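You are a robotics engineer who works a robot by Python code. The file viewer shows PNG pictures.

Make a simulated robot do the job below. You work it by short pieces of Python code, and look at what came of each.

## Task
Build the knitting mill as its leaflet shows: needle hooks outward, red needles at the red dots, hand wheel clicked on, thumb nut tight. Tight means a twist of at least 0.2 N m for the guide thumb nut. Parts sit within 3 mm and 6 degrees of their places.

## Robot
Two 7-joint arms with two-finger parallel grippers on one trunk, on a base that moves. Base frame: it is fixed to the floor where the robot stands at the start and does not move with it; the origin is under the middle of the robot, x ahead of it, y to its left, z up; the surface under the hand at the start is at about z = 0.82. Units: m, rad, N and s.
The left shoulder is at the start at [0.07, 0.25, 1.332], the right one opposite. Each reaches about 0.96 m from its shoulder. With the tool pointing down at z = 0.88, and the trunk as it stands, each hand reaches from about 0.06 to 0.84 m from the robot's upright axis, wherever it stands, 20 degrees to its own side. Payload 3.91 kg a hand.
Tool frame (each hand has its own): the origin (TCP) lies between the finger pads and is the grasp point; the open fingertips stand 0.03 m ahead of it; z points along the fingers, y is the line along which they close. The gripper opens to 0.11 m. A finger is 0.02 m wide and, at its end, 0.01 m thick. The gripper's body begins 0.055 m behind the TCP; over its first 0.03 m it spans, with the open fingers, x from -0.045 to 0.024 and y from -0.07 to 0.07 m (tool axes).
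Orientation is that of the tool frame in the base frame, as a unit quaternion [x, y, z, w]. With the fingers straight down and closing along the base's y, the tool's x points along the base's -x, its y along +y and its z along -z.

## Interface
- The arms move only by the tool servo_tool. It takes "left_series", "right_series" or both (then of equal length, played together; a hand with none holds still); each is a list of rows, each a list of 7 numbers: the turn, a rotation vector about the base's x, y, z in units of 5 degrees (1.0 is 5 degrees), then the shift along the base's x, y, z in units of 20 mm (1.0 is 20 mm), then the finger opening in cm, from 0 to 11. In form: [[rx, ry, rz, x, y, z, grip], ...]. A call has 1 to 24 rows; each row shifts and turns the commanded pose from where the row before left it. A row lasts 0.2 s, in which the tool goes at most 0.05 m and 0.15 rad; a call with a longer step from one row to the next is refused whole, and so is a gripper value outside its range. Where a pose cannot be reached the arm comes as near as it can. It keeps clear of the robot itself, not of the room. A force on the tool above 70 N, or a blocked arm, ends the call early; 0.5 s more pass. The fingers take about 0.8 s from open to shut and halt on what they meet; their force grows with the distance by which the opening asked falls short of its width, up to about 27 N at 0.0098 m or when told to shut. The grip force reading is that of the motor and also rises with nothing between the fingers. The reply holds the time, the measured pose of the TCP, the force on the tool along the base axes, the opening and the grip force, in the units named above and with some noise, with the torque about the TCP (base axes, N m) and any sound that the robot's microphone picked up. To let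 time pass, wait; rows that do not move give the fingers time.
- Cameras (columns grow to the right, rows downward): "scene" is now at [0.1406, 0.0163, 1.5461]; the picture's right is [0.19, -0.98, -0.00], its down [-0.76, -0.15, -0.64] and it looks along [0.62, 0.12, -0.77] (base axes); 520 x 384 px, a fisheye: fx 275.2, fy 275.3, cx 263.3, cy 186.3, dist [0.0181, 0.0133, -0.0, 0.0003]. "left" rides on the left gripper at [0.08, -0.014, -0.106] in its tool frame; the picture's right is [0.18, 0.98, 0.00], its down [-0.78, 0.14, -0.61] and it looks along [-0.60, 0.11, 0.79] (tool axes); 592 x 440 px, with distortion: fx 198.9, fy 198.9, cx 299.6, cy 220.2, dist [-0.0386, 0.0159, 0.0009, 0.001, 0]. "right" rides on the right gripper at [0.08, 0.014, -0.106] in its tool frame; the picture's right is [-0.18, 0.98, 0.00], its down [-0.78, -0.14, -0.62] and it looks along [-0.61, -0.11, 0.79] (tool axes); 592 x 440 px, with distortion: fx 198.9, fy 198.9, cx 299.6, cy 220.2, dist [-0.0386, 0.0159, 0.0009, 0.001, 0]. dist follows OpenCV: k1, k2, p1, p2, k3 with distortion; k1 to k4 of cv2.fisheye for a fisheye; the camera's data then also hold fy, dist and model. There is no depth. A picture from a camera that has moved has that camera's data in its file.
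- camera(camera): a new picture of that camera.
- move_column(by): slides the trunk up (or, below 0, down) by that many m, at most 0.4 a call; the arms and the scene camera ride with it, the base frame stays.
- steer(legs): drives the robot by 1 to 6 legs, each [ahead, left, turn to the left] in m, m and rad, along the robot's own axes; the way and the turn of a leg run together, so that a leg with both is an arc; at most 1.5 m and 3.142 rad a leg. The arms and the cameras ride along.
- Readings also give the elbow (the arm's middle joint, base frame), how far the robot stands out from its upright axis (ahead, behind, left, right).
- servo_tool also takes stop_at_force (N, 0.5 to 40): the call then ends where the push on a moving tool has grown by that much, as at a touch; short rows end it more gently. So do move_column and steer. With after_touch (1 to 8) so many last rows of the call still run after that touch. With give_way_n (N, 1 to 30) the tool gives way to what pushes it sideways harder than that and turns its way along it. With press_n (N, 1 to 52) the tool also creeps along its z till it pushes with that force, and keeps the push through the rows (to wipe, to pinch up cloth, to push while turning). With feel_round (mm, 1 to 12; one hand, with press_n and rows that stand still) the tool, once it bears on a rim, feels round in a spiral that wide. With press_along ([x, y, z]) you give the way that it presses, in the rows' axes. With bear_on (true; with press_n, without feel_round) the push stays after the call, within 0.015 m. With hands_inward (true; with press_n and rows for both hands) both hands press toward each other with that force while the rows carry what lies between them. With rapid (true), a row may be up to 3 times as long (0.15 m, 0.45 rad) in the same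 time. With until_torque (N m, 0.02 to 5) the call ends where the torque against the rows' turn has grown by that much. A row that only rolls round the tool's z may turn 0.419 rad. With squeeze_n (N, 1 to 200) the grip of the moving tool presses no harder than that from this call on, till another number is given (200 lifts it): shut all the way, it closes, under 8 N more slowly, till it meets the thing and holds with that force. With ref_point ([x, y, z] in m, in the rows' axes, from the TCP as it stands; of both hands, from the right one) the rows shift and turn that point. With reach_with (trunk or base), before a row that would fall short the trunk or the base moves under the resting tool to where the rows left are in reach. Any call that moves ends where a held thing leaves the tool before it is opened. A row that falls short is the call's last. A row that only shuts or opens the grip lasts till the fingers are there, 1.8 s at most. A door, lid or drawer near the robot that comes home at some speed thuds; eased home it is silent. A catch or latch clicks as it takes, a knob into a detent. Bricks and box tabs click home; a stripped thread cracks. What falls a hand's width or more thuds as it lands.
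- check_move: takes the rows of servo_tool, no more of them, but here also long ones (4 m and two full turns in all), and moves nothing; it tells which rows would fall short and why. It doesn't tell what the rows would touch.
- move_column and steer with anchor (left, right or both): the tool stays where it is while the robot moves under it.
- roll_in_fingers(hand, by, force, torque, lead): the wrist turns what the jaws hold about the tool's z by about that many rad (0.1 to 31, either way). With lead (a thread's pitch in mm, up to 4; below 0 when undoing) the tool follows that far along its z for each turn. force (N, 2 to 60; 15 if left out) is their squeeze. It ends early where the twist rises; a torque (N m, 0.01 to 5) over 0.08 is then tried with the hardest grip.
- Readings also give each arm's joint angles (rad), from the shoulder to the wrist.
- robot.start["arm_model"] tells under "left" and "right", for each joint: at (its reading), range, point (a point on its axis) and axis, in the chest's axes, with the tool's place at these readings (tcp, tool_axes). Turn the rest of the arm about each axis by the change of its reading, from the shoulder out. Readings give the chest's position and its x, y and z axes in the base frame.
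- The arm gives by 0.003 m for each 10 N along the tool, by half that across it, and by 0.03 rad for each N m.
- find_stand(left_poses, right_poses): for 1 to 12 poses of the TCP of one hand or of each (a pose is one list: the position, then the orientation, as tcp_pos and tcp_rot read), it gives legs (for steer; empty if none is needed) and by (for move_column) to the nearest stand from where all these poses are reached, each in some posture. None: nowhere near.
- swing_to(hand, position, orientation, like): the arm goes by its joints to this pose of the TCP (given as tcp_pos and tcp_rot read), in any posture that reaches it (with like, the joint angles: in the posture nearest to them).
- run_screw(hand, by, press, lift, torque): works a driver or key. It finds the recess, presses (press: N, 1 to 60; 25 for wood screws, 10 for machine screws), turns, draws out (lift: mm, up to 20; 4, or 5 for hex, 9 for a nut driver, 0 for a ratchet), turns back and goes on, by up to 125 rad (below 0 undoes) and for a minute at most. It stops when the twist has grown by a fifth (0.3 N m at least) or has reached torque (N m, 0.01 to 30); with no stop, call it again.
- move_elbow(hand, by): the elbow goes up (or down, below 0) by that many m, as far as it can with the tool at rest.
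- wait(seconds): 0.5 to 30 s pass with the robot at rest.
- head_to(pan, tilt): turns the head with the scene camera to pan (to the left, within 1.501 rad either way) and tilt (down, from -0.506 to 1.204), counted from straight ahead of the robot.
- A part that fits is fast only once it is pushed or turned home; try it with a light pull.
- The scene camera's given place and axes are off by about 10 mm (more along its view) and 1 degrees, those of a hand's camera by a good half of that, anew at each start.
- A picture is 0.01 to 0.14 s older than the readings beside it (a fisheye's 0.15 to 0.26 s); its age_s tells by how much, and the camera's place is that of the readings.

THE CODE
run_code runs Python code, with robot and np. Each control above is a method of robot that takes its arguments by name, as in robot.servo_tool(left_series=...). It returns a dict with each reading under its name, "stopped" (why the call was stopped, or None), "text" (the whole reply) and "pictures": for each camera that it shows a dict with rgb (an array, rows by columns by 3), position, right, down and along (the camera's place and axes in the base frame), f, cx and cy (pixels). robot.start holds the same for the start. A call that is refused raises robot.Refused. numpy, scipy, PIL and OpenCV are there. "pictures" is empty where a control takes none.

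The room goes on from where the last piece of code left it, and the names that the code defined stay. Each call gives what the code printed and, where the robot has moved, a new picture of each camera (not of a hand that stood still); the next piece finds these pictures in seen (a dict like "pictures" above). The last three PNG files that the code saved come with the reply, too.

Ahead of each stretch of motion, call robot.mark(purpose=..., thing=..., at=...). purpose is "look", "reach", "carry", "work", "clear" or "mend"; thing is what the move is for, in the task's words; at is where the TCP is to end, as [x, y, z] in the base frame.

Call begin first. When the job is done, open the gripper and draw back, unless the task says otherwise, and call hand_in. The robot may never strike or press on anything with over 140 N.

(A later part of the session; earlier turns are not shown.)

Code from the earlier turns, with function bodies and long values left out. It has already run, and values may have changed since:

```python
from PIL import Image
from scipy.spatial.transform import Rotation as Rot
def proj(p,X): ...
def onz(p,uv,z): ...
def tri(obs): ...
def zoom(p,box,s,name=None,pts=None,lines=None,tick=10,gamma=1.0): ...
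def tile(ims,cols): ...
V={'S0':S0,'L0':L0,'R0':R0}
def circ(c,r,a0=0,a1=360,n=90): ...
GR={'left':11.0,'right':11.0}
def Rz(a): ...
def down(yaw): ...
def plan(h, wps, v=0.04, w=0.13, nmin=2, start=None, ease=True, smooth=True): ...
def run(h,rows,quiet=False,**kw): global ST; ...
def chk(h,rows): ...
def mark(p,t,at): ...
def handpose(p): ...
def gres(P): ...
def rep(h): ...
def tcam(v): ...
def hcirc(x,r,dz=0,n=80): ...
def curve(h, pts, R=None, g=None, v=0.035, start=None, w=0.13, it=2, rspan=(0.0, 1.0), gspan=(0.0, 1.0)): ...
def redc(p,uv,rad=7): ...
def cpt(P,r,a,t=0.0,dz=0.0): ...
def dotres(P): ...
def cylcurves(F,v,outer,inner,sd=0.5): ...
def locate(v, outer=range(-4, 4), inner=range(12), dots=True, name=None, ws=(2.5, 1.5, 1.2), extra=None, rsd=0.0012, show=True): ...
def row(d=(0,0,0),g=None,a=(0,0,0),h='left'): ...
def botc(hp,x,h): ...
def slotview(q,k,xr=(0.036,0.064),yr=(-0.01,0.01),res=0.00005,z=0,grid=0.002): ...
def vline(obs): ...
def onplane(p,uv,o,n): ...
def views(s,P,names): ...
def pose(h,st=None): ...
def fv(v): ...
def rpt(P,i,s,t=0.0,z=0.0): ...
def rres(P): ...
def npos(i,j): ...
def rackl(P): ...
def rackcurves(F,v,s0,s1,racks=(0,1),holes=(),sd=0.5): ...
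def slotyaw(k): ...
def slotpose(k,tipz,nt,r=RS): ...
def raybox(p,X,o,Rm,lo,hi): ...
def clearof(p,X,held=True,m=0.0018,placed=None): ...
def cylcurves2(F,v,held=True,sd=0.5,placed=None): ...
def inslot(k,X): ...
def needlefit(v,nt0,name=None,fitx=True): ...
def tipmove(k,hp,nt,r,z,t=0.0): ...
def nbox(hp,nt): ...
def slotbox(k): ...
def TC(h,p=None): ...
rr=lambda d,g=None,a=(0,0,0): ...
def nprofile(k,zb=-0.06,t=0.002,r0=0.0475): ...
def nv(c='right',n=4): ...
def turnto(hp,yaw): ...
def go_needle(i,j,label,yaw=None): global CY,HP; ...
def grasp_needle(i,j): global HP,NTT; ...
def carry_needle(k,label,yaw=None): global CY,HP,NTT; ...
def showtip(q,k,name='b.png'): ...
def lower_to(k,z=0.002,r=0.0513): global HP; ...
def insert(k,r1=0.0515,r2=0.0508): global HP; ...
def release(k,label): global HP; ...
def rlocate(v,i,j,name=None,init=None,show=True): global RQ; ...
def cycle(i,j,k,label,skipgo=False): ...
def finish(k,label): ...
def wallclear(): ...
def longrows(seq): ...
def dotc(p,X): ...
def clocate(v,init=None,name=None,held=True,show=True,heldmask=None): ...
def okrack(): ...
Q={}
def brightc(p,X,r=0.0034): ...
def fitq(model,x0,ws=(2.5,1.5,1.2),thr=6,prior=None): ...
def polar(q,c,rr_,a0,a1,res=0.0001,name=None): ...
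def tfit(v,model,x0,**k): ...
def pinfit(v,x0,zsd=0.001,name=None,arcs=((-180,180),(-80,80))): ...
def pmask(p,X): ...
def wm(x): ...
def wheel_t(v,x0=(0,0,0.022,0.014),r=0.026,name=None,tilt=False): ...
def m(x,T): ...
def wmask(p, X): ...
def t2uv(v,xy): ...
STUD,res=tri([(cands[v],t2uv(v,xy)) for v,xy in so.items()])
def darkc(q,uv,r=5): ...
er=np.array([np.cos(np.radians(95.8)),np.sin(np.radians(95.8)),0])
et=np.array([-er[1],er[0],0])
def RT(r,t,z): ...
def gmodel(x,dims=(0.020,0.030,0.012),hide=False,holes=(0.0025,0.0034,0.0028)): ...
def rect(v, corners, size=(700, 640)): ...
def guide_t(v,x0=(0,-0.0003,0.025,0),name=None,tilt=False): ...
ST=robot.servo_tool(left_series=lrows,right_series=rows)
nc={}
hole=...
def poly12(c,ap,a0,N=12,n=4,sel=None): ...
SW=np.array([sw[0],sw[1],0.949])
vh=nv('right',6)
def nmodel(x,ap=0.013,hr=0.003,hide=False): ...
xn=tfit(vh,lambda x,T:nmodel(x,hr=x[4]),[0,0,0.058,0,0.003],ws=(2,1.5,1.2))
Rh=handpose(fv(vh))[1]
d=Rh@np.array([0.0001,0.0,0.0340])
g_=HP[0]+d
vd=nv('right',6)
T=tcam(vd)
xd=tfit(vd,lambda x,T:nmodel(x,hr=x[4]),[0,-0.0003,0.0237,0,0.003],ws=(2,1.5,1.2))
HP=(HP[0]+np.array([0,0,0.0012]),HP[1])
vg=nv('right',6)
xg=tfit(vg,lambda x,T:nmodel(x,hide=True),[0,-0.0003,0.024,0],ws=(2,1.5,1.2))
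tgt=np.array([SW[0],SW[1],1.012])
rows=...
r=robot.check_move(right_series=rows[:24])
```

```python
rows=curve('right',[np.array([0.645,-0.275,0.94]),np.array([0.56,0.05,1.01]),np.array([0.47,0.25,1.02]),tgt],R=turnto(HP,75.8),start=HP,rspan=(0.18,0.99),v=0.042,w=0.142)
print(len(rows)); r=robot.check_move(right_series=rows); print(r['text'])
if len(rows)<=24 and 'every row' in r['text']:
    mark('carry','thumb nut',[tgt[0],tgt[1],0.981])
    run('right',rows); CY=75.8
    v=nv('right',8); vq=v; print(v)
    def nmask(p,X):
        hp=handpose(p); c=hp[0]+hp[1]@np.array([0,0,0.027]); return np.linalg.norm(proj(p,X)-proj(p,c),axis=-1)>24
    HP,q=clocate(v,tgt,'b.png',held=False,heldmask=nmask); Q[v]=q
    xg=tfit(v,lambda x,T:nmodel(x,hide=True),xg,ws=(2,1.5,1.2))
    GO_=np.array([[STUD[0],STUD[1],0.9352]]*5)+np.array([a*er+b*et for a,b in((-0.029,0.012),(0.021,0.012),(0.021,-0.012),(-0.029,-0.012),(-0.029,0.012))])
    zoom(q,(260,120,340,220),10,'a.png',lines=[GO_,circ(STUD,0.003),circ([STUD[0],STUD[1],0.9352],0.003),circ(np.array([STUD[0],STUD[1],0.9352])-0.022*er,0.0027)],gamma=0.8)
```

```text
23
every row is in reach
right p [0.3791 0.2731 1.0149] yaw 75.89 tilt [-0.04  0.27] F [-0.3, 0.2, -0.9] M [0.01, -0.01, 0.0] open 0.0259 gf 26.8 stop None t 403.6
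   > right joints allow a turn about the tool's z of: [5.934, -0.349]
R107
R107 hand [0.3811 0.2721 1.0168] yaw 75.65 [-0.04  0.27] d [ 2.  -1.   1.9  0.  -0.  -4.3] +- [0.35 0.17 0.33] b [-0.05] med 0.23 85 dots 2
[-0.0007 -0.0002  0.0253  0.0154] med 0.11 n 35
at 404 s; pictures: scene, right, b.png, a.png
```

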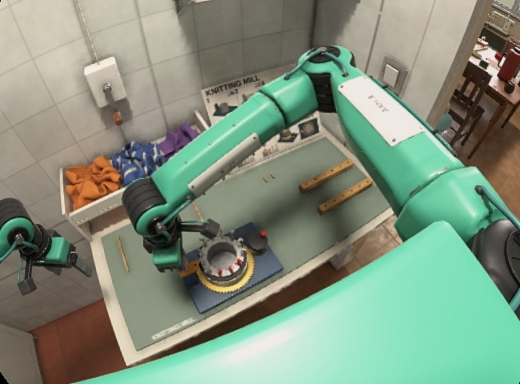

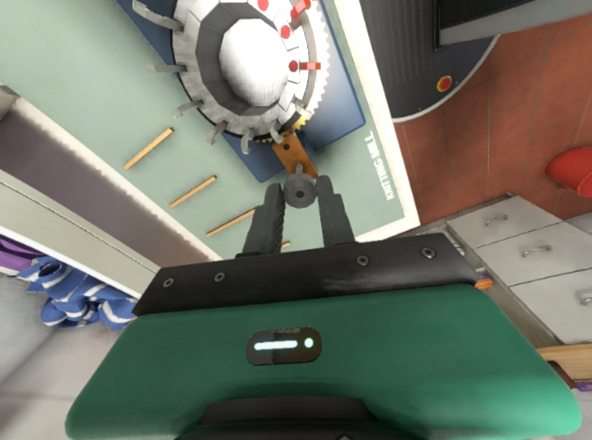

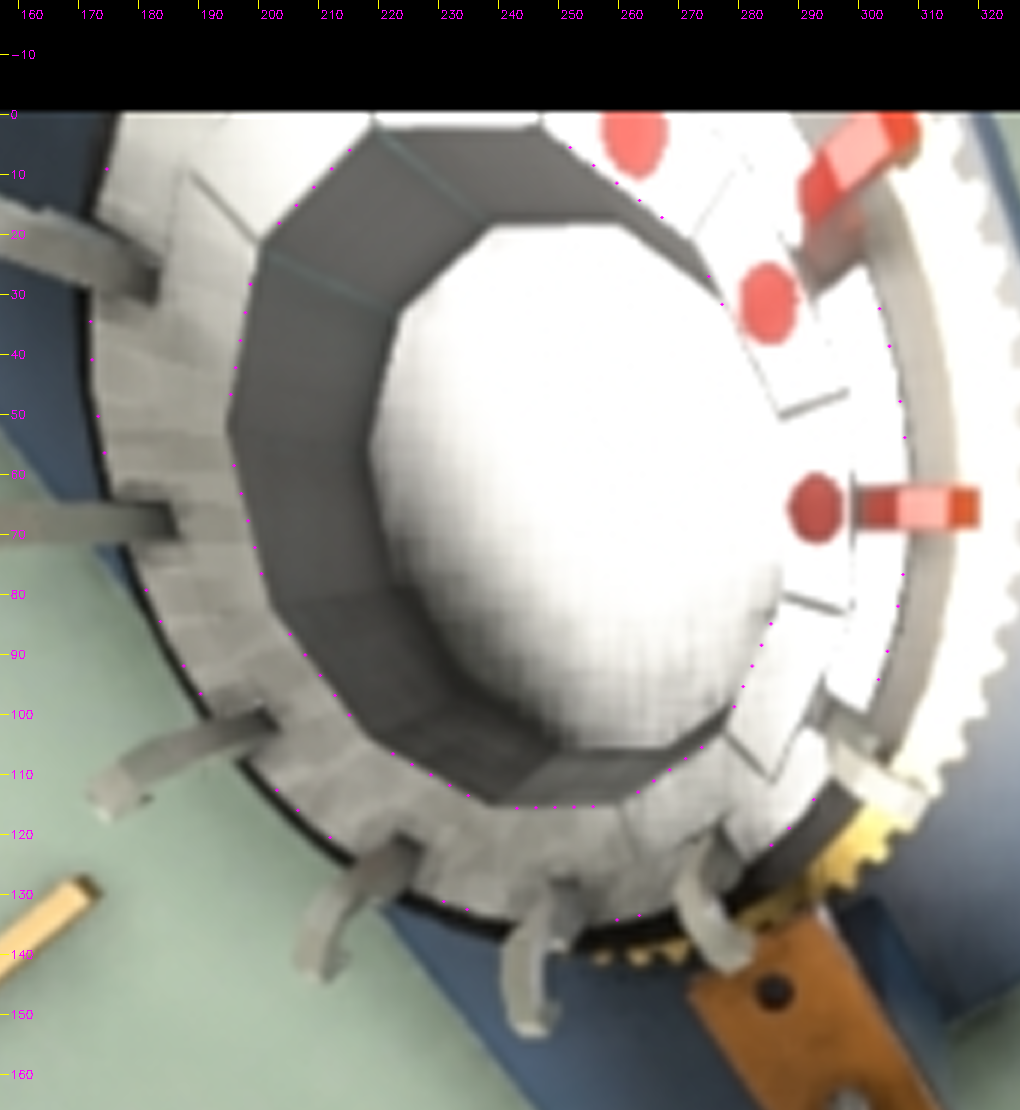

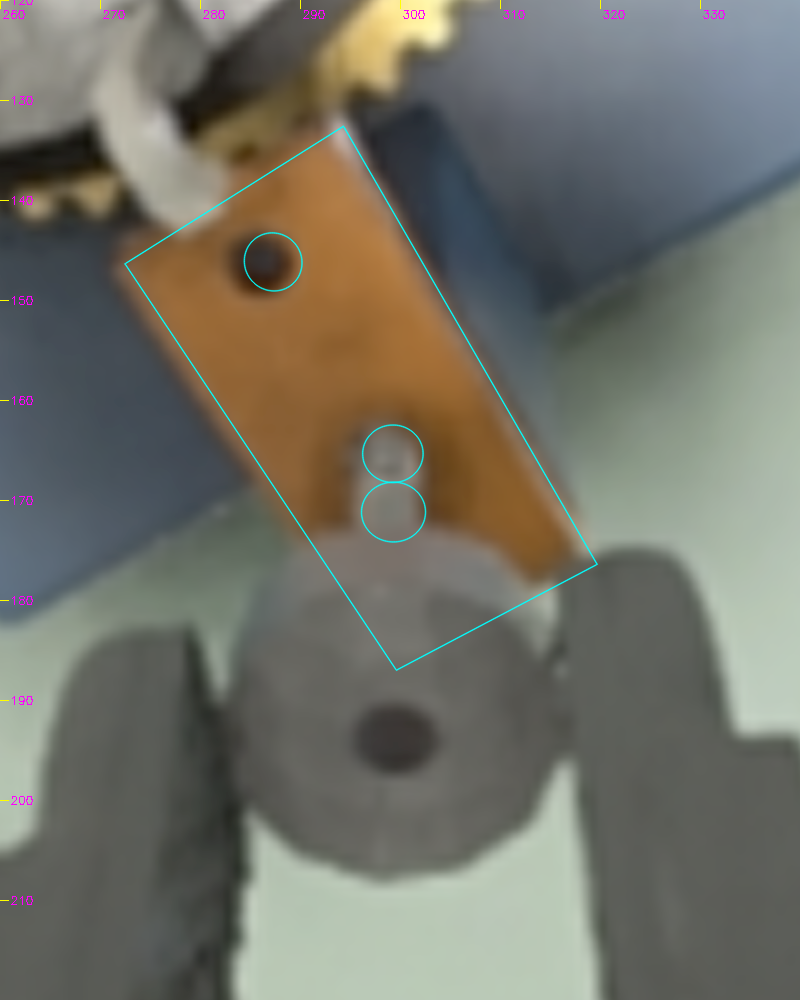

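```python
T=tcam(vq)
for z in (0.023,0.024,0.025): print(z,onz(T,(299.6,193.8),z))
sb=onz(q,(298.7,165.2),0.9352); stp=onz(q,(298.7,171.0),0.949); eye=onz(q,(286.1,146.2),0.9352); print(sb,stp,eye+0.022*er)
sw2=(sb+stp+eye+0.022*er)/3
NTL=np.array([0.0002,0.0,0.0335])
nb=HP[0]+HP[1]@NTL; d=sw2-nb; print('nut bottom',nb,'d',d)
gap=nb[2]-0.949
rows=[rr((d[0]*0.5,d[1]*0.5,-0.005)),rr((d[0]*0.5,d[1]*0.5,-0.009)),rr((0,0,-0.009)),rr((0,0,-(gap-0.023-0.005)))]
z_=ST['right_tcp_pos'][2]
run('right',rows+[rr((0,0,-0.002))]*7,stop_at_force=3)
print('sank',z_-ST['right_tcp_pos'][2],'gap',gap)
v=nv('right',6); HP,q=clocate(v,np.array([HP[0][0]+d[0],HP[0][1]+d[1],handpose(fv(v))[0][2]+0.001]),None,held=False,heldmask=nmask); Q[v]=q
print('nut bottom',HP[0]+HP[1]@NTL)
GO2=GO_+np.r_[sw2[:2]-STUD[:2],0]
zoom(q,(260,130,340,220),10,'a.png',lines=[GO2,circ([sw2[0],sw2[1],0.949],0.003),circ(np.array([sw2[0],sw2[1],0.9352])-0.022*er,0.0027)],gamma=0.8)
vl=nv('left',6); zoom(fv(vl),(0,120,100,210),10,'b.png',gamma=0.7);
```

```text
0.023 [0.0007 0.0002 0.023 ]
0.024 [0.0001 0.0001 0.024 ]
0.025 [-0.0005  0.      0.025 ]
[0.3818 0.2728 0.9352] [0.3819 0.2728 0.949 ] [0.3824 0.2728 0.9352]
nut bottom [0.3809 0.2719 0.9833] d [ 0.0012  0.0009 -0.0435]
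right p [0.3815 0.2747 0.9882] yaw 75.98 tilt [-0.02  0.24] F [-2.4, 0.8, -2.6] M [-0.02, 0.08, 0.01] open 0.0259 gf 27.1 stop stopped in row 6 (right hand): the force on the tool changed by as much as was asked; the commanded pose now lies on the row's line, as far along as the tool got t 405.6
   > right joints allow a turn about the tool's z of: [6.109, -0.349]
   > stopped in row 6 (right hand): the force on the tool changed by as much as was asked; the commanded pose now lies on the row's line, as far along as the tool got
sank 0.02880000000000016 gap 0.034263800321775895
R108 hand [0.3821 0.2724 0.9887] yaw 75.74 [-0.02  0.25] d [ 0.6 -2.3  0.5 -0.   0.1 -4.3] +- [0.3  0.13 0.28] b [-0.07] med 0.23 76 dots 2
nut bottom [0.3819 0.2722 0.9552]
at 406 s; pictures: scene, right, a.png, b.png
```

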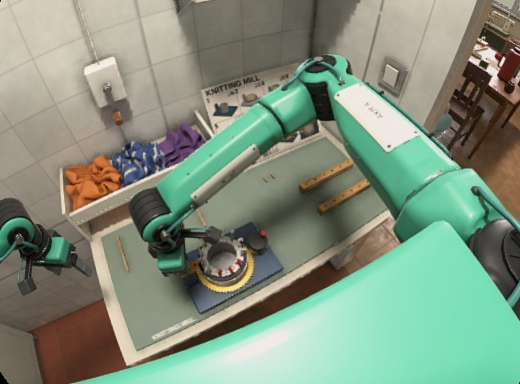

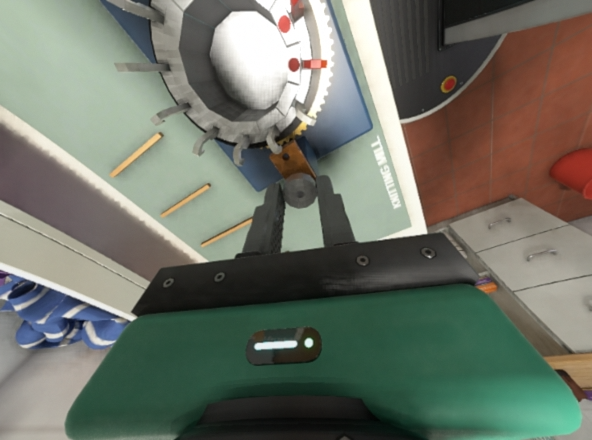

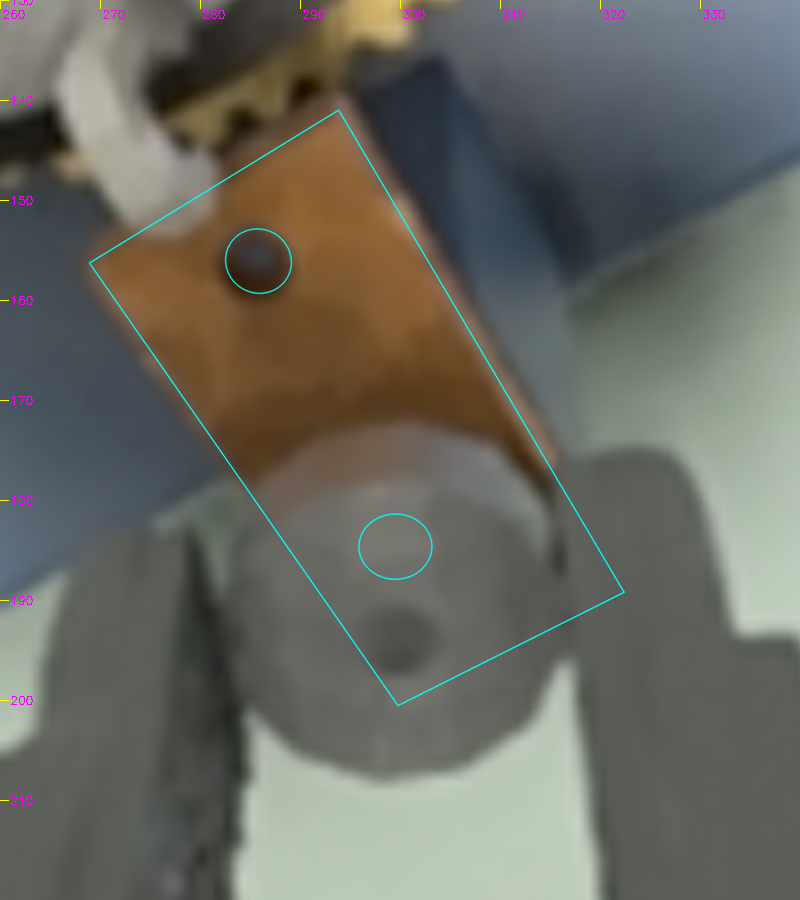

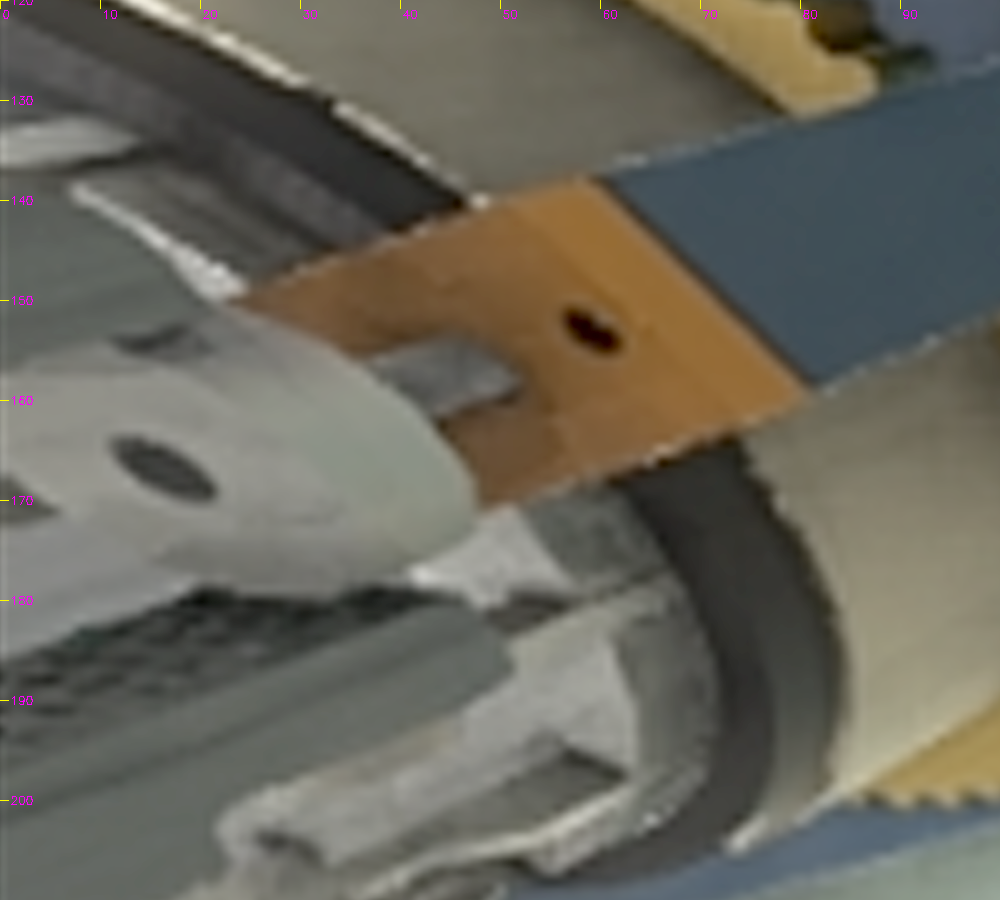

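```python
mark('work','thumb nut',[sw2[0],sw2[1],0.974])
z_=ST['right_tcp_pos'][2]; vl0=vl
angs=[8,16]+[21]*13+[15,8]; print(sum(angs))
rows=[rr((0,0,0),g=0,a=(0,0,-a)) for a in angs]
rows[0][3]=-0.0003/0.02
try:
    run('right',rows,press_n=3,until_torque=0.15)
except robot.Refused as e: print('refused',e)
print('sank',z_-ST['right_tcp_pos'][2], ST['right_wrist_force'],ST['right_moment'])
v=nv('right',6); zoom(V[v],(250,130,350,240),8,'a.png',gamma=0.7)
vl=nv('left',6); zoom(fv(vl),(0,120,100,210),10,'b.png',gamma=0.7);
```

```text
320
right p [0.3797 0.2747 0.9787] yaw 115.39 tilt [-0.22  0.31] F [-3.9, 1.1, 2.0] M [0.04, 0.01, 0.04] open 0.0259 gf 27.4 stop None t 409.6
   > right joints allow a turn about the tool's z of: [0.524, -5.934]
sank 0.00979999999999992 [-3.9, 1.1, 2.0] [0.04, 0.01, 0.04]
at 410 s; pictures: scene, right, a.png, b.png
```

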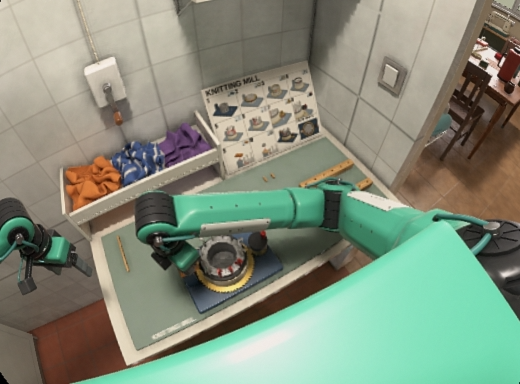

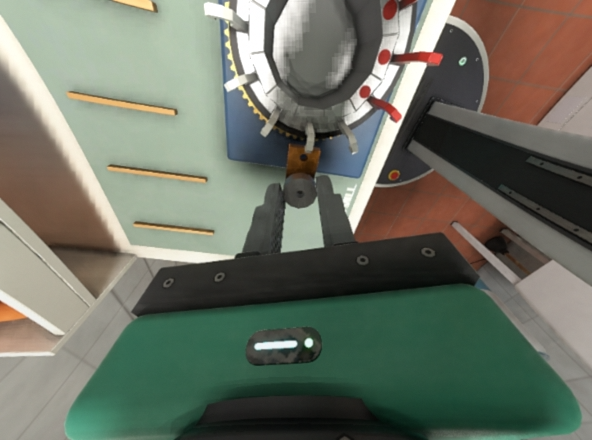

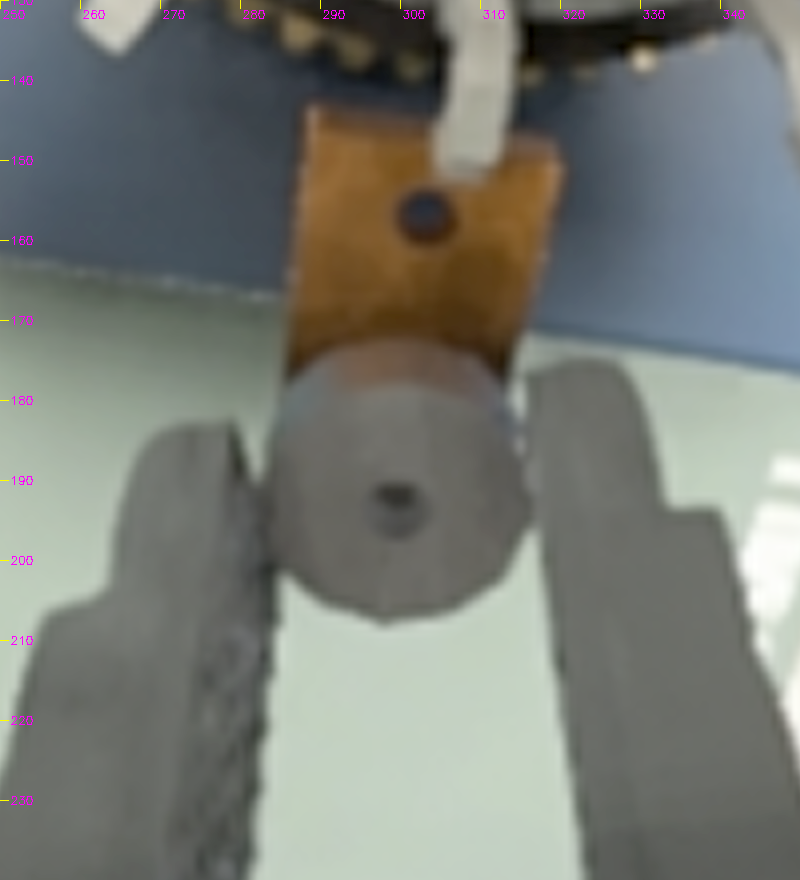

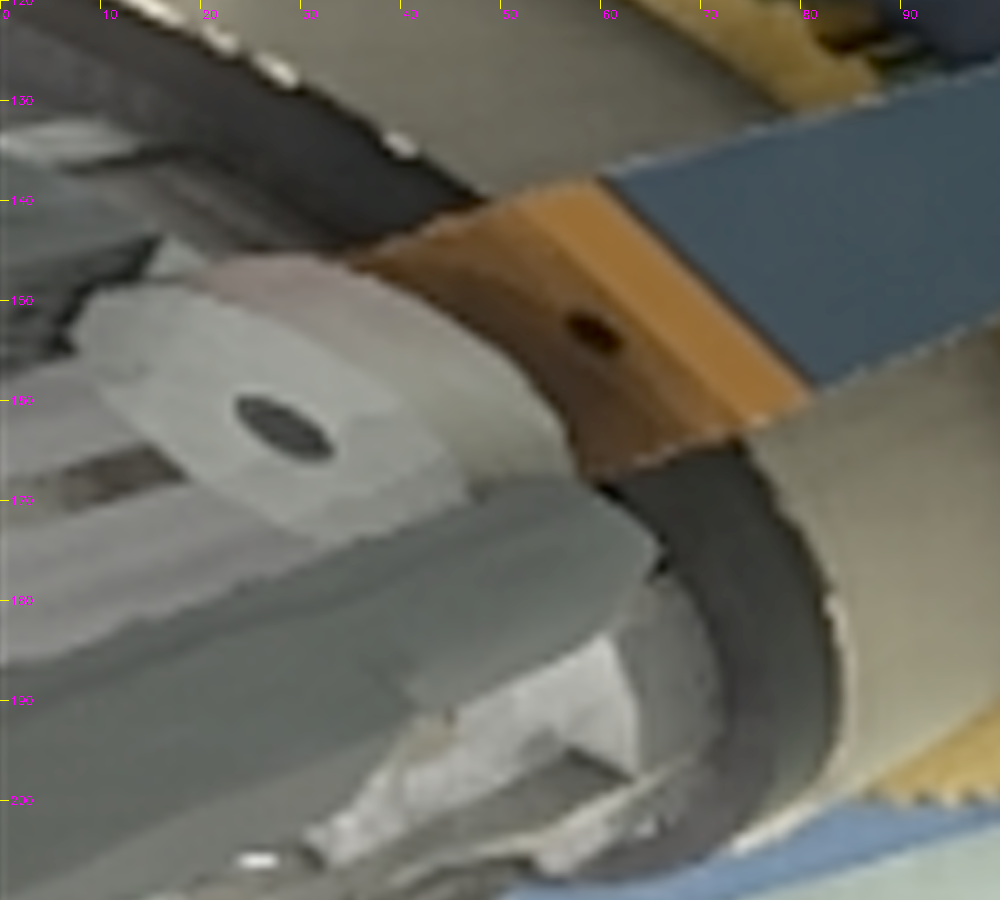

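```python
print(ST['right_elbow'],ST['right_joint angles'])
run('right',[rr((-0.0006,0.0001,0.0003),g=0)])
z_=ST['right_tcp_pos'][2]; vl0=vl
ST=robot.roll_in_fingers(hand='right',by=12.6,force=15,torque=0.35,lead=1.0)
print('\n'.join(l for l in ST['text'].split('\n') if not l.startswith(('left','chest','head','stands','trunk','robot x'))))
print('sank',z_-ST['right_tcp_pos'][2]); GR['right']=ST['right_opening']*100
v=nv('right',6); zoom(V[v],(250,130,350,240),8,'a.png',gamma=0.7)
vl=nv('left',6); zoom(fv(vl),(0,120,100,210),10,'b.png',gamma=0.7);
```

```text
[0.3197, -0.074, 1.0619] [0.766, 0.236, -1.232, 1.957, -2.286, 1.909, 2.583]
right p [0.3797 0.2748 0.9786] yaw 115.37 tilt [-0.22  0.31] F [-2.9, 1.2, 1.7] M [0.07, -0.02, 0.01] open 0.0259 gf 27.5 stop None t 410.1
   > right joints allow a turn about the tool's z of: [0.524, -5.934]
clock: 483.6
right_tcp_pos: [0.3823, 0.2734, 0.9809]
right_tcp_rot: [0.813, -0.582, 0.008, 0.009]
right_wrist_force: [-0.1, 0.4, -0.1]
right_mean force: [-0.32, -0.03, 0.13]
right_moment: [0.04, -0.02, -0.01]
right_opening: 0.11
right_gripper_force: 0.0
right_joint angles: [0.745, 0.22, -1.21, 1.955, -2.318, 1.951, 2.679]
right_elbow: [0.3179, -0.0692, 1.056]
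fingers rolled: 9.599
strokes: 4
sank -0.0022999999999999687
at 484 s; pictures: scene, right, a.png, b.png
```

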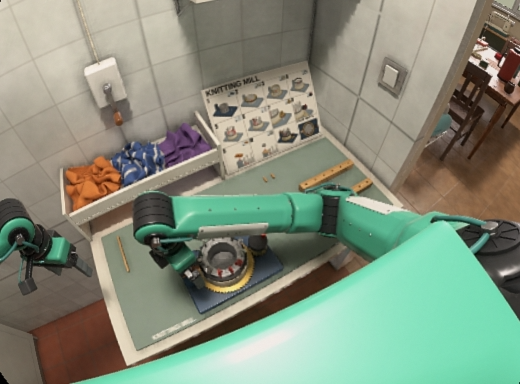

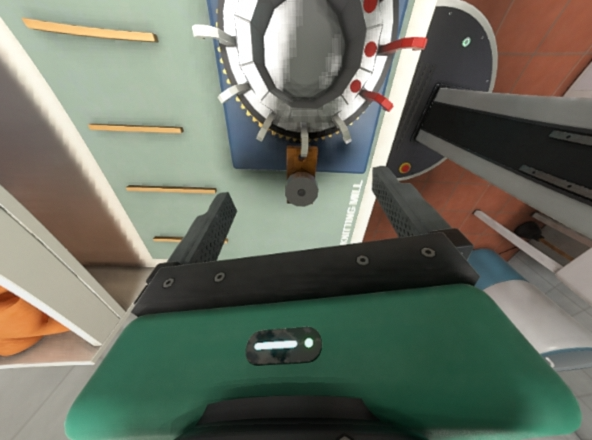

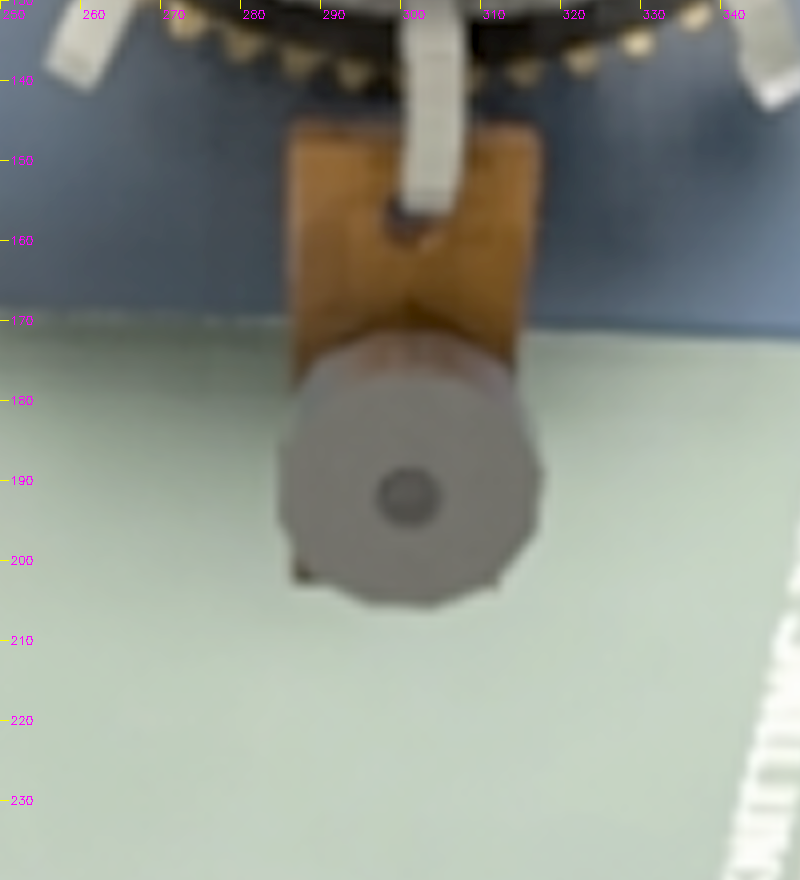

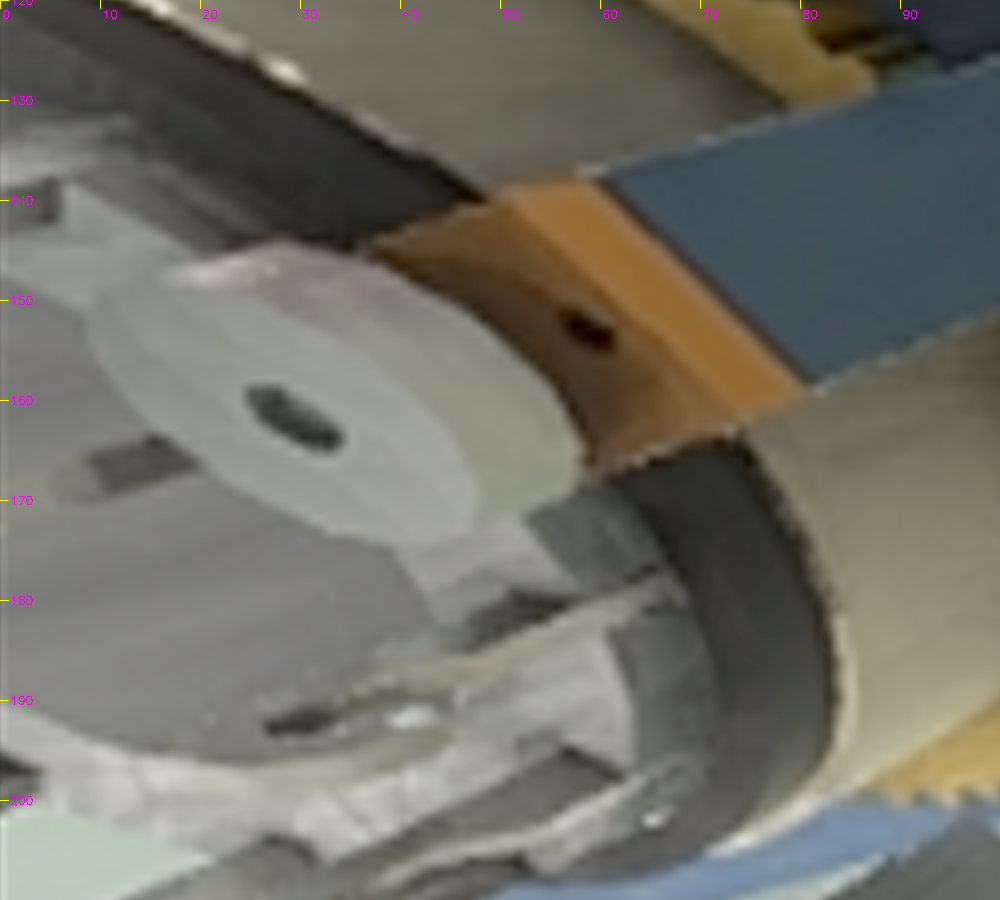

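```python
print(ST['stopped']); print(ST['text'])
rep('right')
vq=v
HP,q=clocate(v,None,'b.png',held=False); Q[v]=q
HP0,q0=clocate('R%d'%(int(v[1:])-2),None,None,held=False,heldmask=nmask)
T=tcam(v)
xn=tfit(v,lambda x,T:nmodel(x,hr=x[4]),[0.001,0.001,0.026,0,0.003],ws=(2.5,1.5,1.2))
print('nut top world',HP[0]+HP[1]@xn[:3])
ql=fv(vl); ql0=fv(vl0)
print(tri([(q,(301,192)),(ql,(29.4,161.8))]),tri([(q0,(299.6,193.8)),(ql0,(28.4,162.7))]))
zoom(T,(270,160,335,220),13,'a.png',lines=[k[0] for k in nmodel(xn,hr=xn[4])],gamma=0.7);
```

```text
None
clock: 483.6
left_tcp_pos: [0.4343, 0.5315, 1.0399]
left_tcp_rot: [0.174, 0.985, -0.001, 0.001]
left_wrist_force: [0.0, 0.3, 0.3]
left_mean force: [0.04, -0.16, 0.0]
left_moment: [-0.03, -0.01, 0.01]
left_opening: 0.0799
left_gripper_force: 0.0
left_joint angles: [1.112, 1.079, -1.353, 2.155, -1.859, 1.527, -2.431]
left_elbow: [0.2341, 0.8426, 1.254]
right_tcp_pos: [0.3823, 0.2734, 0.9809]
right_tcp_rot: [0.813, -0.582, 0.008, 0.009]
right_wrist_force: [-0.1, 0.4, -0.1]
right_mean force: [-0.32, -0.03, 0.13]
right_moment: [0.04, -0.02, -0.01]
right_opening: 0.11
right_gripper_force: 0.0
right_joint angles: [0.745, 0.22, -1.21, 1.955, -2.318, 1.951, 2.679]
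right_elbow: [0.3179, -0.0692, 1.056]
trunk travel left (down, up): [-0.777, 0.163]
robot x, y, heading: [-0.0252, 0.2498, -0.001]
stands out: [0.512, 0.29, 0.67, 0.39]
chest position: [-0.02, 0.2511, 1.3401]
chest axes: [[1.0, -0.0011, -0.0033], [0.0011, 1.0, -0.0013], [0.0033, 0.0013, 1.0]]
head pan, tilt: [-0.452, 0.92]
fingers rolled: 9.599
strokes: 4
right p [0.3806 0.2732 0.9817] yaw 108.82 tilt [-1.32 -0.03] F [-0.32, -0.03, 0.13] M [0.04, -0.02, -0.01] open 0.11 gf 0.0 stop None t 483.6
   > fingers rolled: 9.599
   > strokes: 4
R112 hand [0.3834 0.2719 0.982 ] yaw 108.61 [-1.32 -0.02] d [ 2.8 -1.3  0.3 -0.   0.1 -3.7] +- [0.33 0.13 0.28] b [-0.06] med 0.30 78 dots 2
R110 hand [0.3821 0.2723 0.9791] yaw 115.26 [-0.23  0.31] d [ 2.4 -2.5  0.4 -0.1  0.1 -2.2] +- [0.34 0.13 0.3 ] b [-0.07] med 0.29 75 dots 2
[-0.0008  0.0011  0.0279  0.1184  0.0032] med 0.12 n 55
nut top world [0.3821 0.2717 0.954 ]
(array([0.3814, 0.273 , 0.9514]), [array([0.6, 0. ]), array([0.6, 0.5])]) (array([0.3814, 0.2733, 0.9529]), [array([0.3, 0. ]), array([0.3, 0.2])])
at 484 s; pictures: b.png, a.png
```

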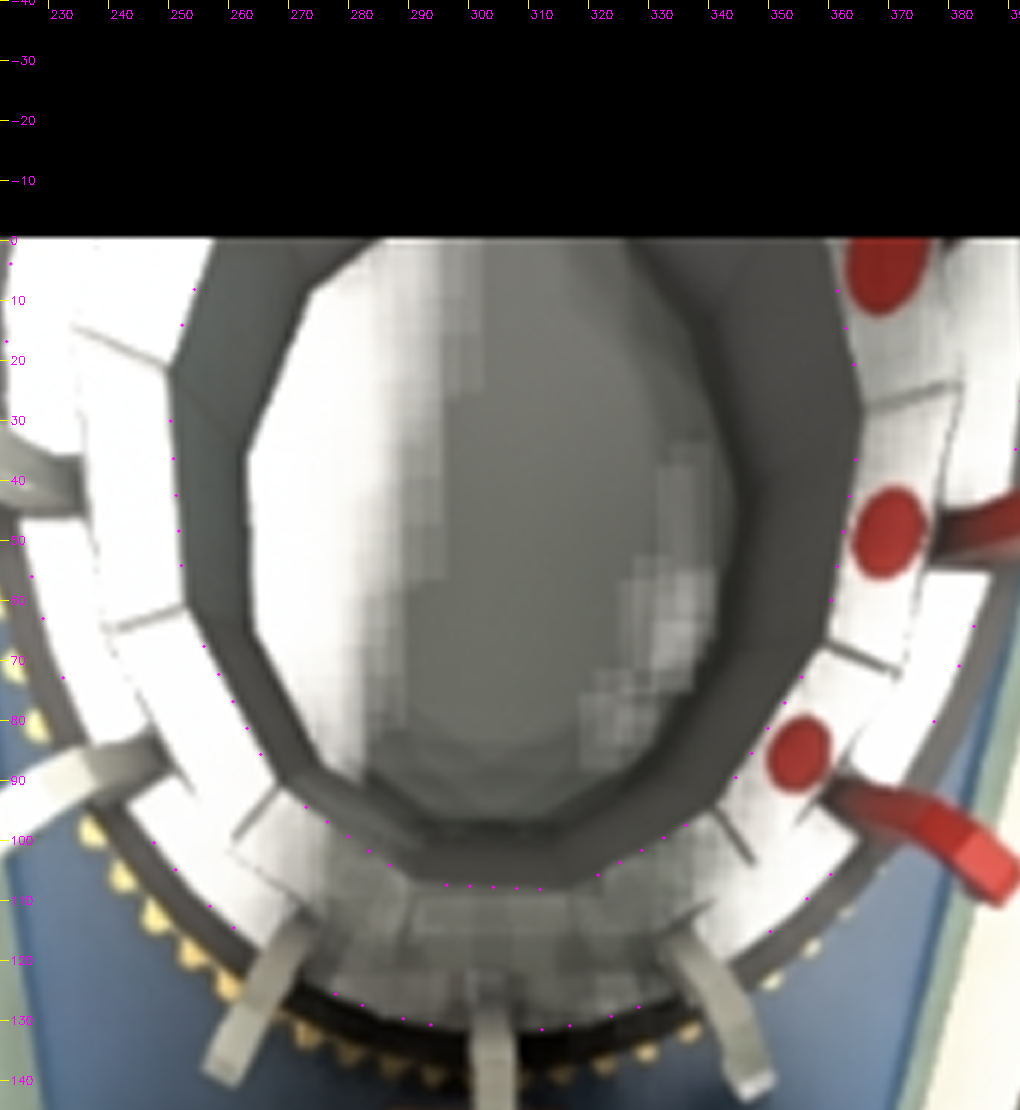

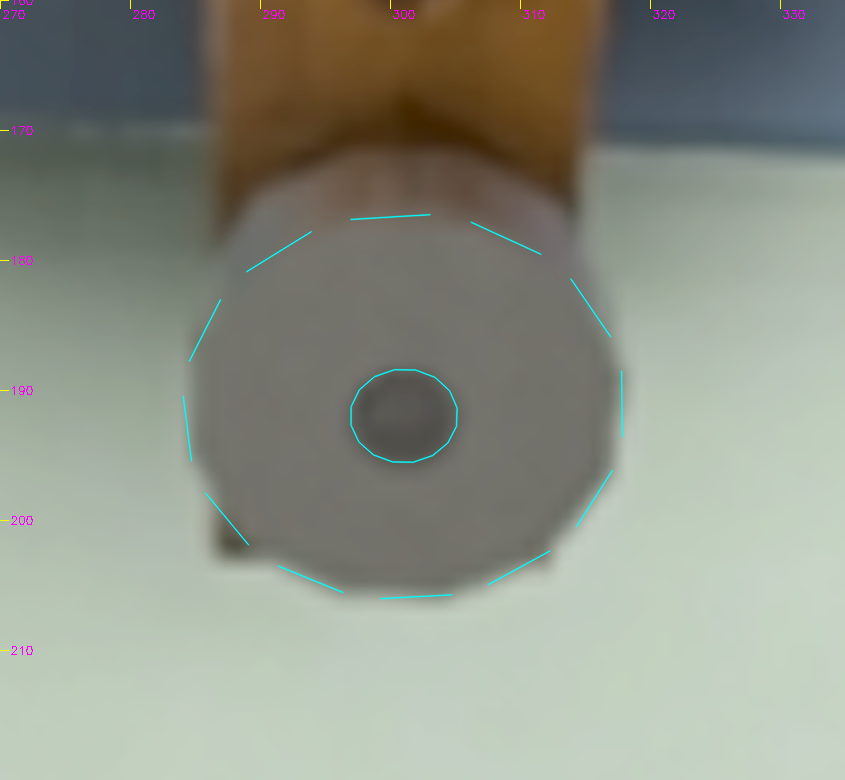

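```python
for qq,uv,nm in ((q0,(308.5,152.5),'before'),(q,(304,156.5),'now')):
    for z in (0.950,0.953):
        X=onz(qq,uv,z); print(nm,z,np.round(inslot(3,X)*1000,1),np.linalg.norm(X[:2]-[0.3818,0.2726]))
print([ (j['range'],j['at']) for j in robot.start['arm_model']['right']['joints']] if 'joints' in robot.start['arm_model']['right'] else robot.start['arm_model']['right'])
NW=np.array([0.3819,0.2722,0.9535])
print('nut in tool',xn[:3],'world',HP[0]+HP[1]@xn[:3])
# way back: shut to 3.3 cm and level the tool first (fingers stay tangential), then unwind
CY=108.6-360
Rl=Rot.from_matrix(down(108.6)@HP[1].T).as_rotvec(); print(np.degrees(Rl))
nw=HP[0]+HP[1]@xn[:3]
tcp=nw+np.array([0,0,0.0235])-down(108.6)@np.array([0.0,0.0,0]); d=tcp-HP[0]; print(d)
rows=[rr(d*f,g=g,a=np.degrees(Rl)*f) for f,g in((0.2,8.5),(0.3,6.0),(0.3,4.2),(0.2,3.3))]
back=[8,16]+[22]*11+[17,10.2]; print(sum(back))
rows+=[rr((0,0,0),g=3.3,a=(0,0,a)) for a in back]
chk('right',rows);
```

```text
before 0.95 [60.5  1.2 32.1] 0.030982483176643386
before 0.953 [59.5  0.9 35.1] 0.0319763348786547
now 0.95 [63.9  0.6 32.1] 0.027570664373402075
now 0.953 [62.9  0.5 35.1] 0.028599980509238204
{'at': [0.90076, 0.85748, -0.82886, 2.25113, -1.79402, 1.97955, -1.95564], 'range': [[-1.15192, 2.96706], [-0.40143, 2.56563], [-2.56563, 2.56563], [0.03491, 2.51327], [-2.86234, 2.86234], [-2.00713, 2.00713], [-3.00197, 3.00197]], 'point': [[0.0649, -0.174, 0.0006], [0.0649, -0.2496, 0.0007], [0.1267, -0.3404, -0.0478], [0.2878, -0.5425, -0.1573], [0.3471, -0.4474, -0.1139], [0.433, -0.2334, -0.0135], [0.4334, -0.2334, -0.0685]], 'axis': [[0.0, -1.0, 0.0003], [-0.618, -0.0002, -0.7862], [0.5145, -0.7563, -0.4042], [0.0538, -0.442, 0.8954], [0.3417, 0.8507, 0.3994], [-0.9269, 0.3753, -0.0063], [0.0067, -0.0004, -1.0]],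 'slides': [False, False, False, False, False, False, False], 'tcp': [0.4343, -0.2335, -0.2035], 'tool_axes': [[-1.0, -0.0002, -0.0067], [-0.0002, 1.0, -0.0004], [0.0067, -0.0004, -1.0]]}
nut in tool [-0.0008  0.0011  0.0279] world [0.3821 0.2717 0.954 ]
[ 1.3234  0.0242 -0.0106]
[-0.0013 -0.0002 -0.0044]
293.2
every row is in reach
at 484 s; pictures: scene
```

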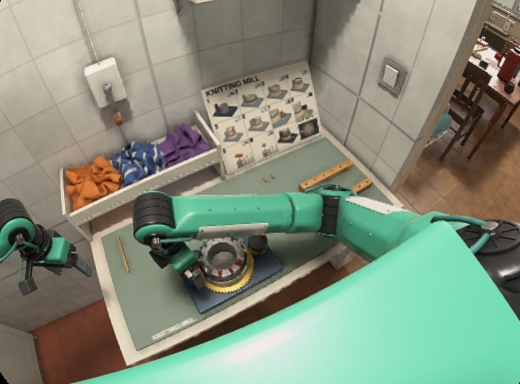

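```python
v=nv('right',12); HP,q=clocate(v,HP[0],None,held=False); Q[v]=q; vq=v
vl=nv('left',12); ql=fv(vl)
vs=nv('scene',10)
ims=[]
for qq in (Q['R108'],q0,q):
    uv=proj(qq,RT(0.054,0,0.94))
    ims.append(zoom(qq,(int(uv[0])-22,int(uv[1])-28,int(uv[0])+22,int(uv[1])+28),10,gamma=0.8,lines=[np.array([RT(0.061,t,0.95) for t in(-0.002,0.002)]),np.array([RT(0.047,t,0.918) for t in(-0.002,0.002)])]))
Image.fromarray(tile(ims,3)).save('a.png')
ims=[zoom(fv(k),(0,150,60,190),12,gamma=0.7,lines=[np.array([RT(0.061,t,0.95) for t in(-0.002,0.002)]),np.array([RT(0.061,t,0.94) for t in(-0.002,0.002)]),np.array([RT(0.064,t,0.94) for t in(-0.002,0.002)])]) for k in ('LL104',vl)]
Image.fromarray(tile(ims,2)).save('b.png')
ims=[zoom(V[k],(175,225,245,295),10,gamma=0.8) for k in ('LL94',vs)]
Image.fromarray(tile(ims,2)).save('c.png')
```

```text
R114 hand [0.3833 0.2719 0.982 ] yaw 108.61 [-1.32 -0.02] d [ 2.7 -1.3  0.3 -0.   0.1 -3.6] +- [0.33 0.13 0.28] b [-0.07] med 0.30 78 dots 2
at 484 s; pictures: a.png, b.png, c.png
```

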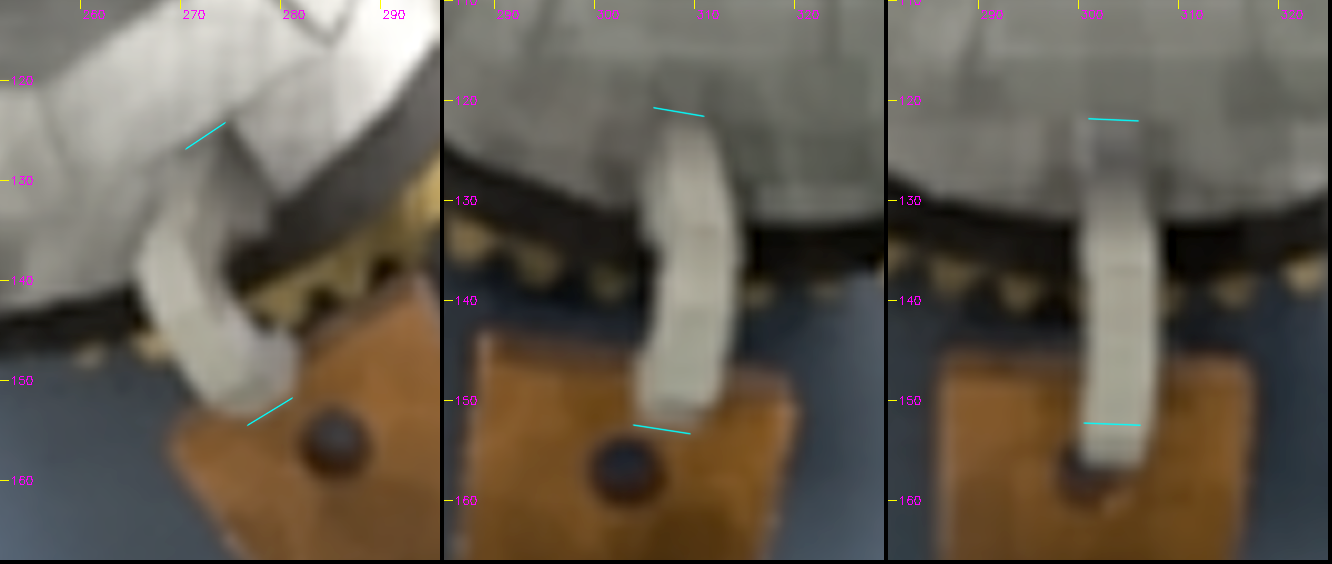

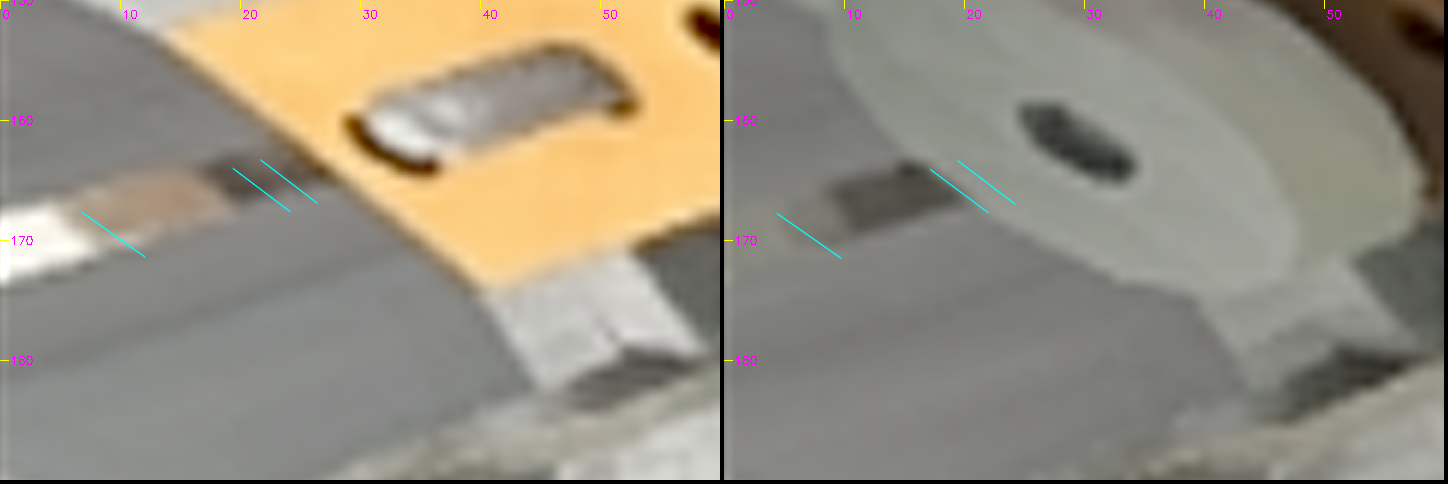

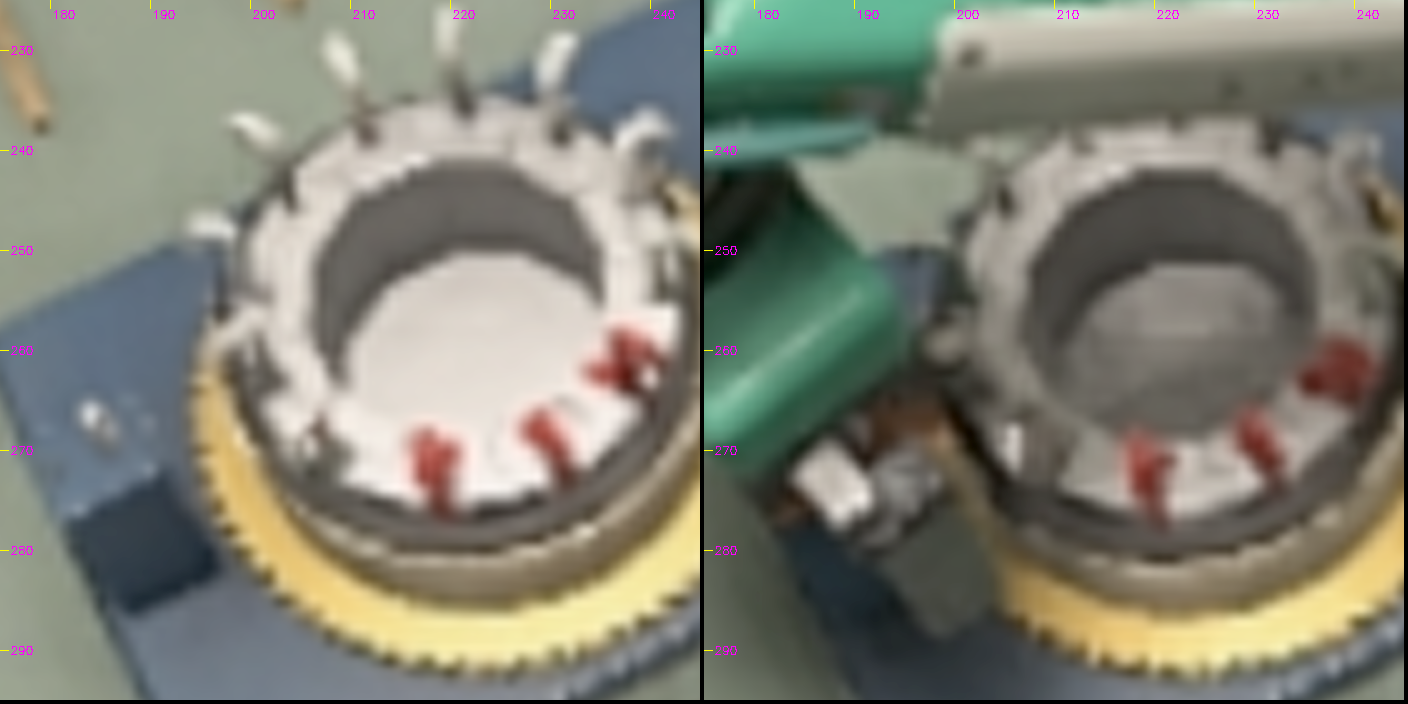

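```python
tcp=np.array([nw[0],nw[1],0.993]); d=tcp-HP[0]; print(d)
rows=[rr(d*f,g=g,a=np.degrees(Rl)*f+np.array([0,0,a])) for f,g,a in((0.25,8.5,0),(0.4,6.0,2),(0.35,4.0,5))]
tot=(-48.2)-(108.6-360)-7
back=[14]+[22]*7+[18]; back.append(tot-sum(back)); print(back)
rows+=[rr((0,0,0),g=3.4,a=(0,0,a)) for a in back]
r=chk('right',rows)
mark('work','thumb nut',[nw[0],nw[1],0.977])
run('right',rows); CY=-48.2
print(ST['right_elbow'],ST['right_joint angles'])
v=nv('right',8); T=tcam(v); vq=v
xn=tfit(v,lambda x,T:nmodel(x,hr=x[4]),[0.0,0.0,0.039,0,0.003],ws=(3,2,1.2))
zoom(T,(260,135,345,235),10,'a.png',lines=[k[0] for k in nmodel(xn,hr=xn[4])],gamma=0.7);
```

```text
[-0.0013 -0.0002  0.011 ]
[14, 22, 22, 22, 22, 22, 22, 22, 18, 10.199999999999989]
every row is in reach
right p [0.3809 0.2708 0.9925] yaw -47.73 tilt [-0.51 -0.32] F [0.1, 0.3, -1.0] M [-0.01, 0.0, 0.03] open 0.0336 gf 0.1 stop None t 486.6
   > right joints allow a turn about the tool's z of: [3.84, -2.443]
[0.4258, -0.0906, 1.2472] [1.339, 0.269, -1.782, 1.976, -1.894, 1.424, -0.555]
[0.0015 0.0002 0.0403 0.0946 0.0033] med 0.13 n 60
at 487 s; pictures: scene, right, a.png
```

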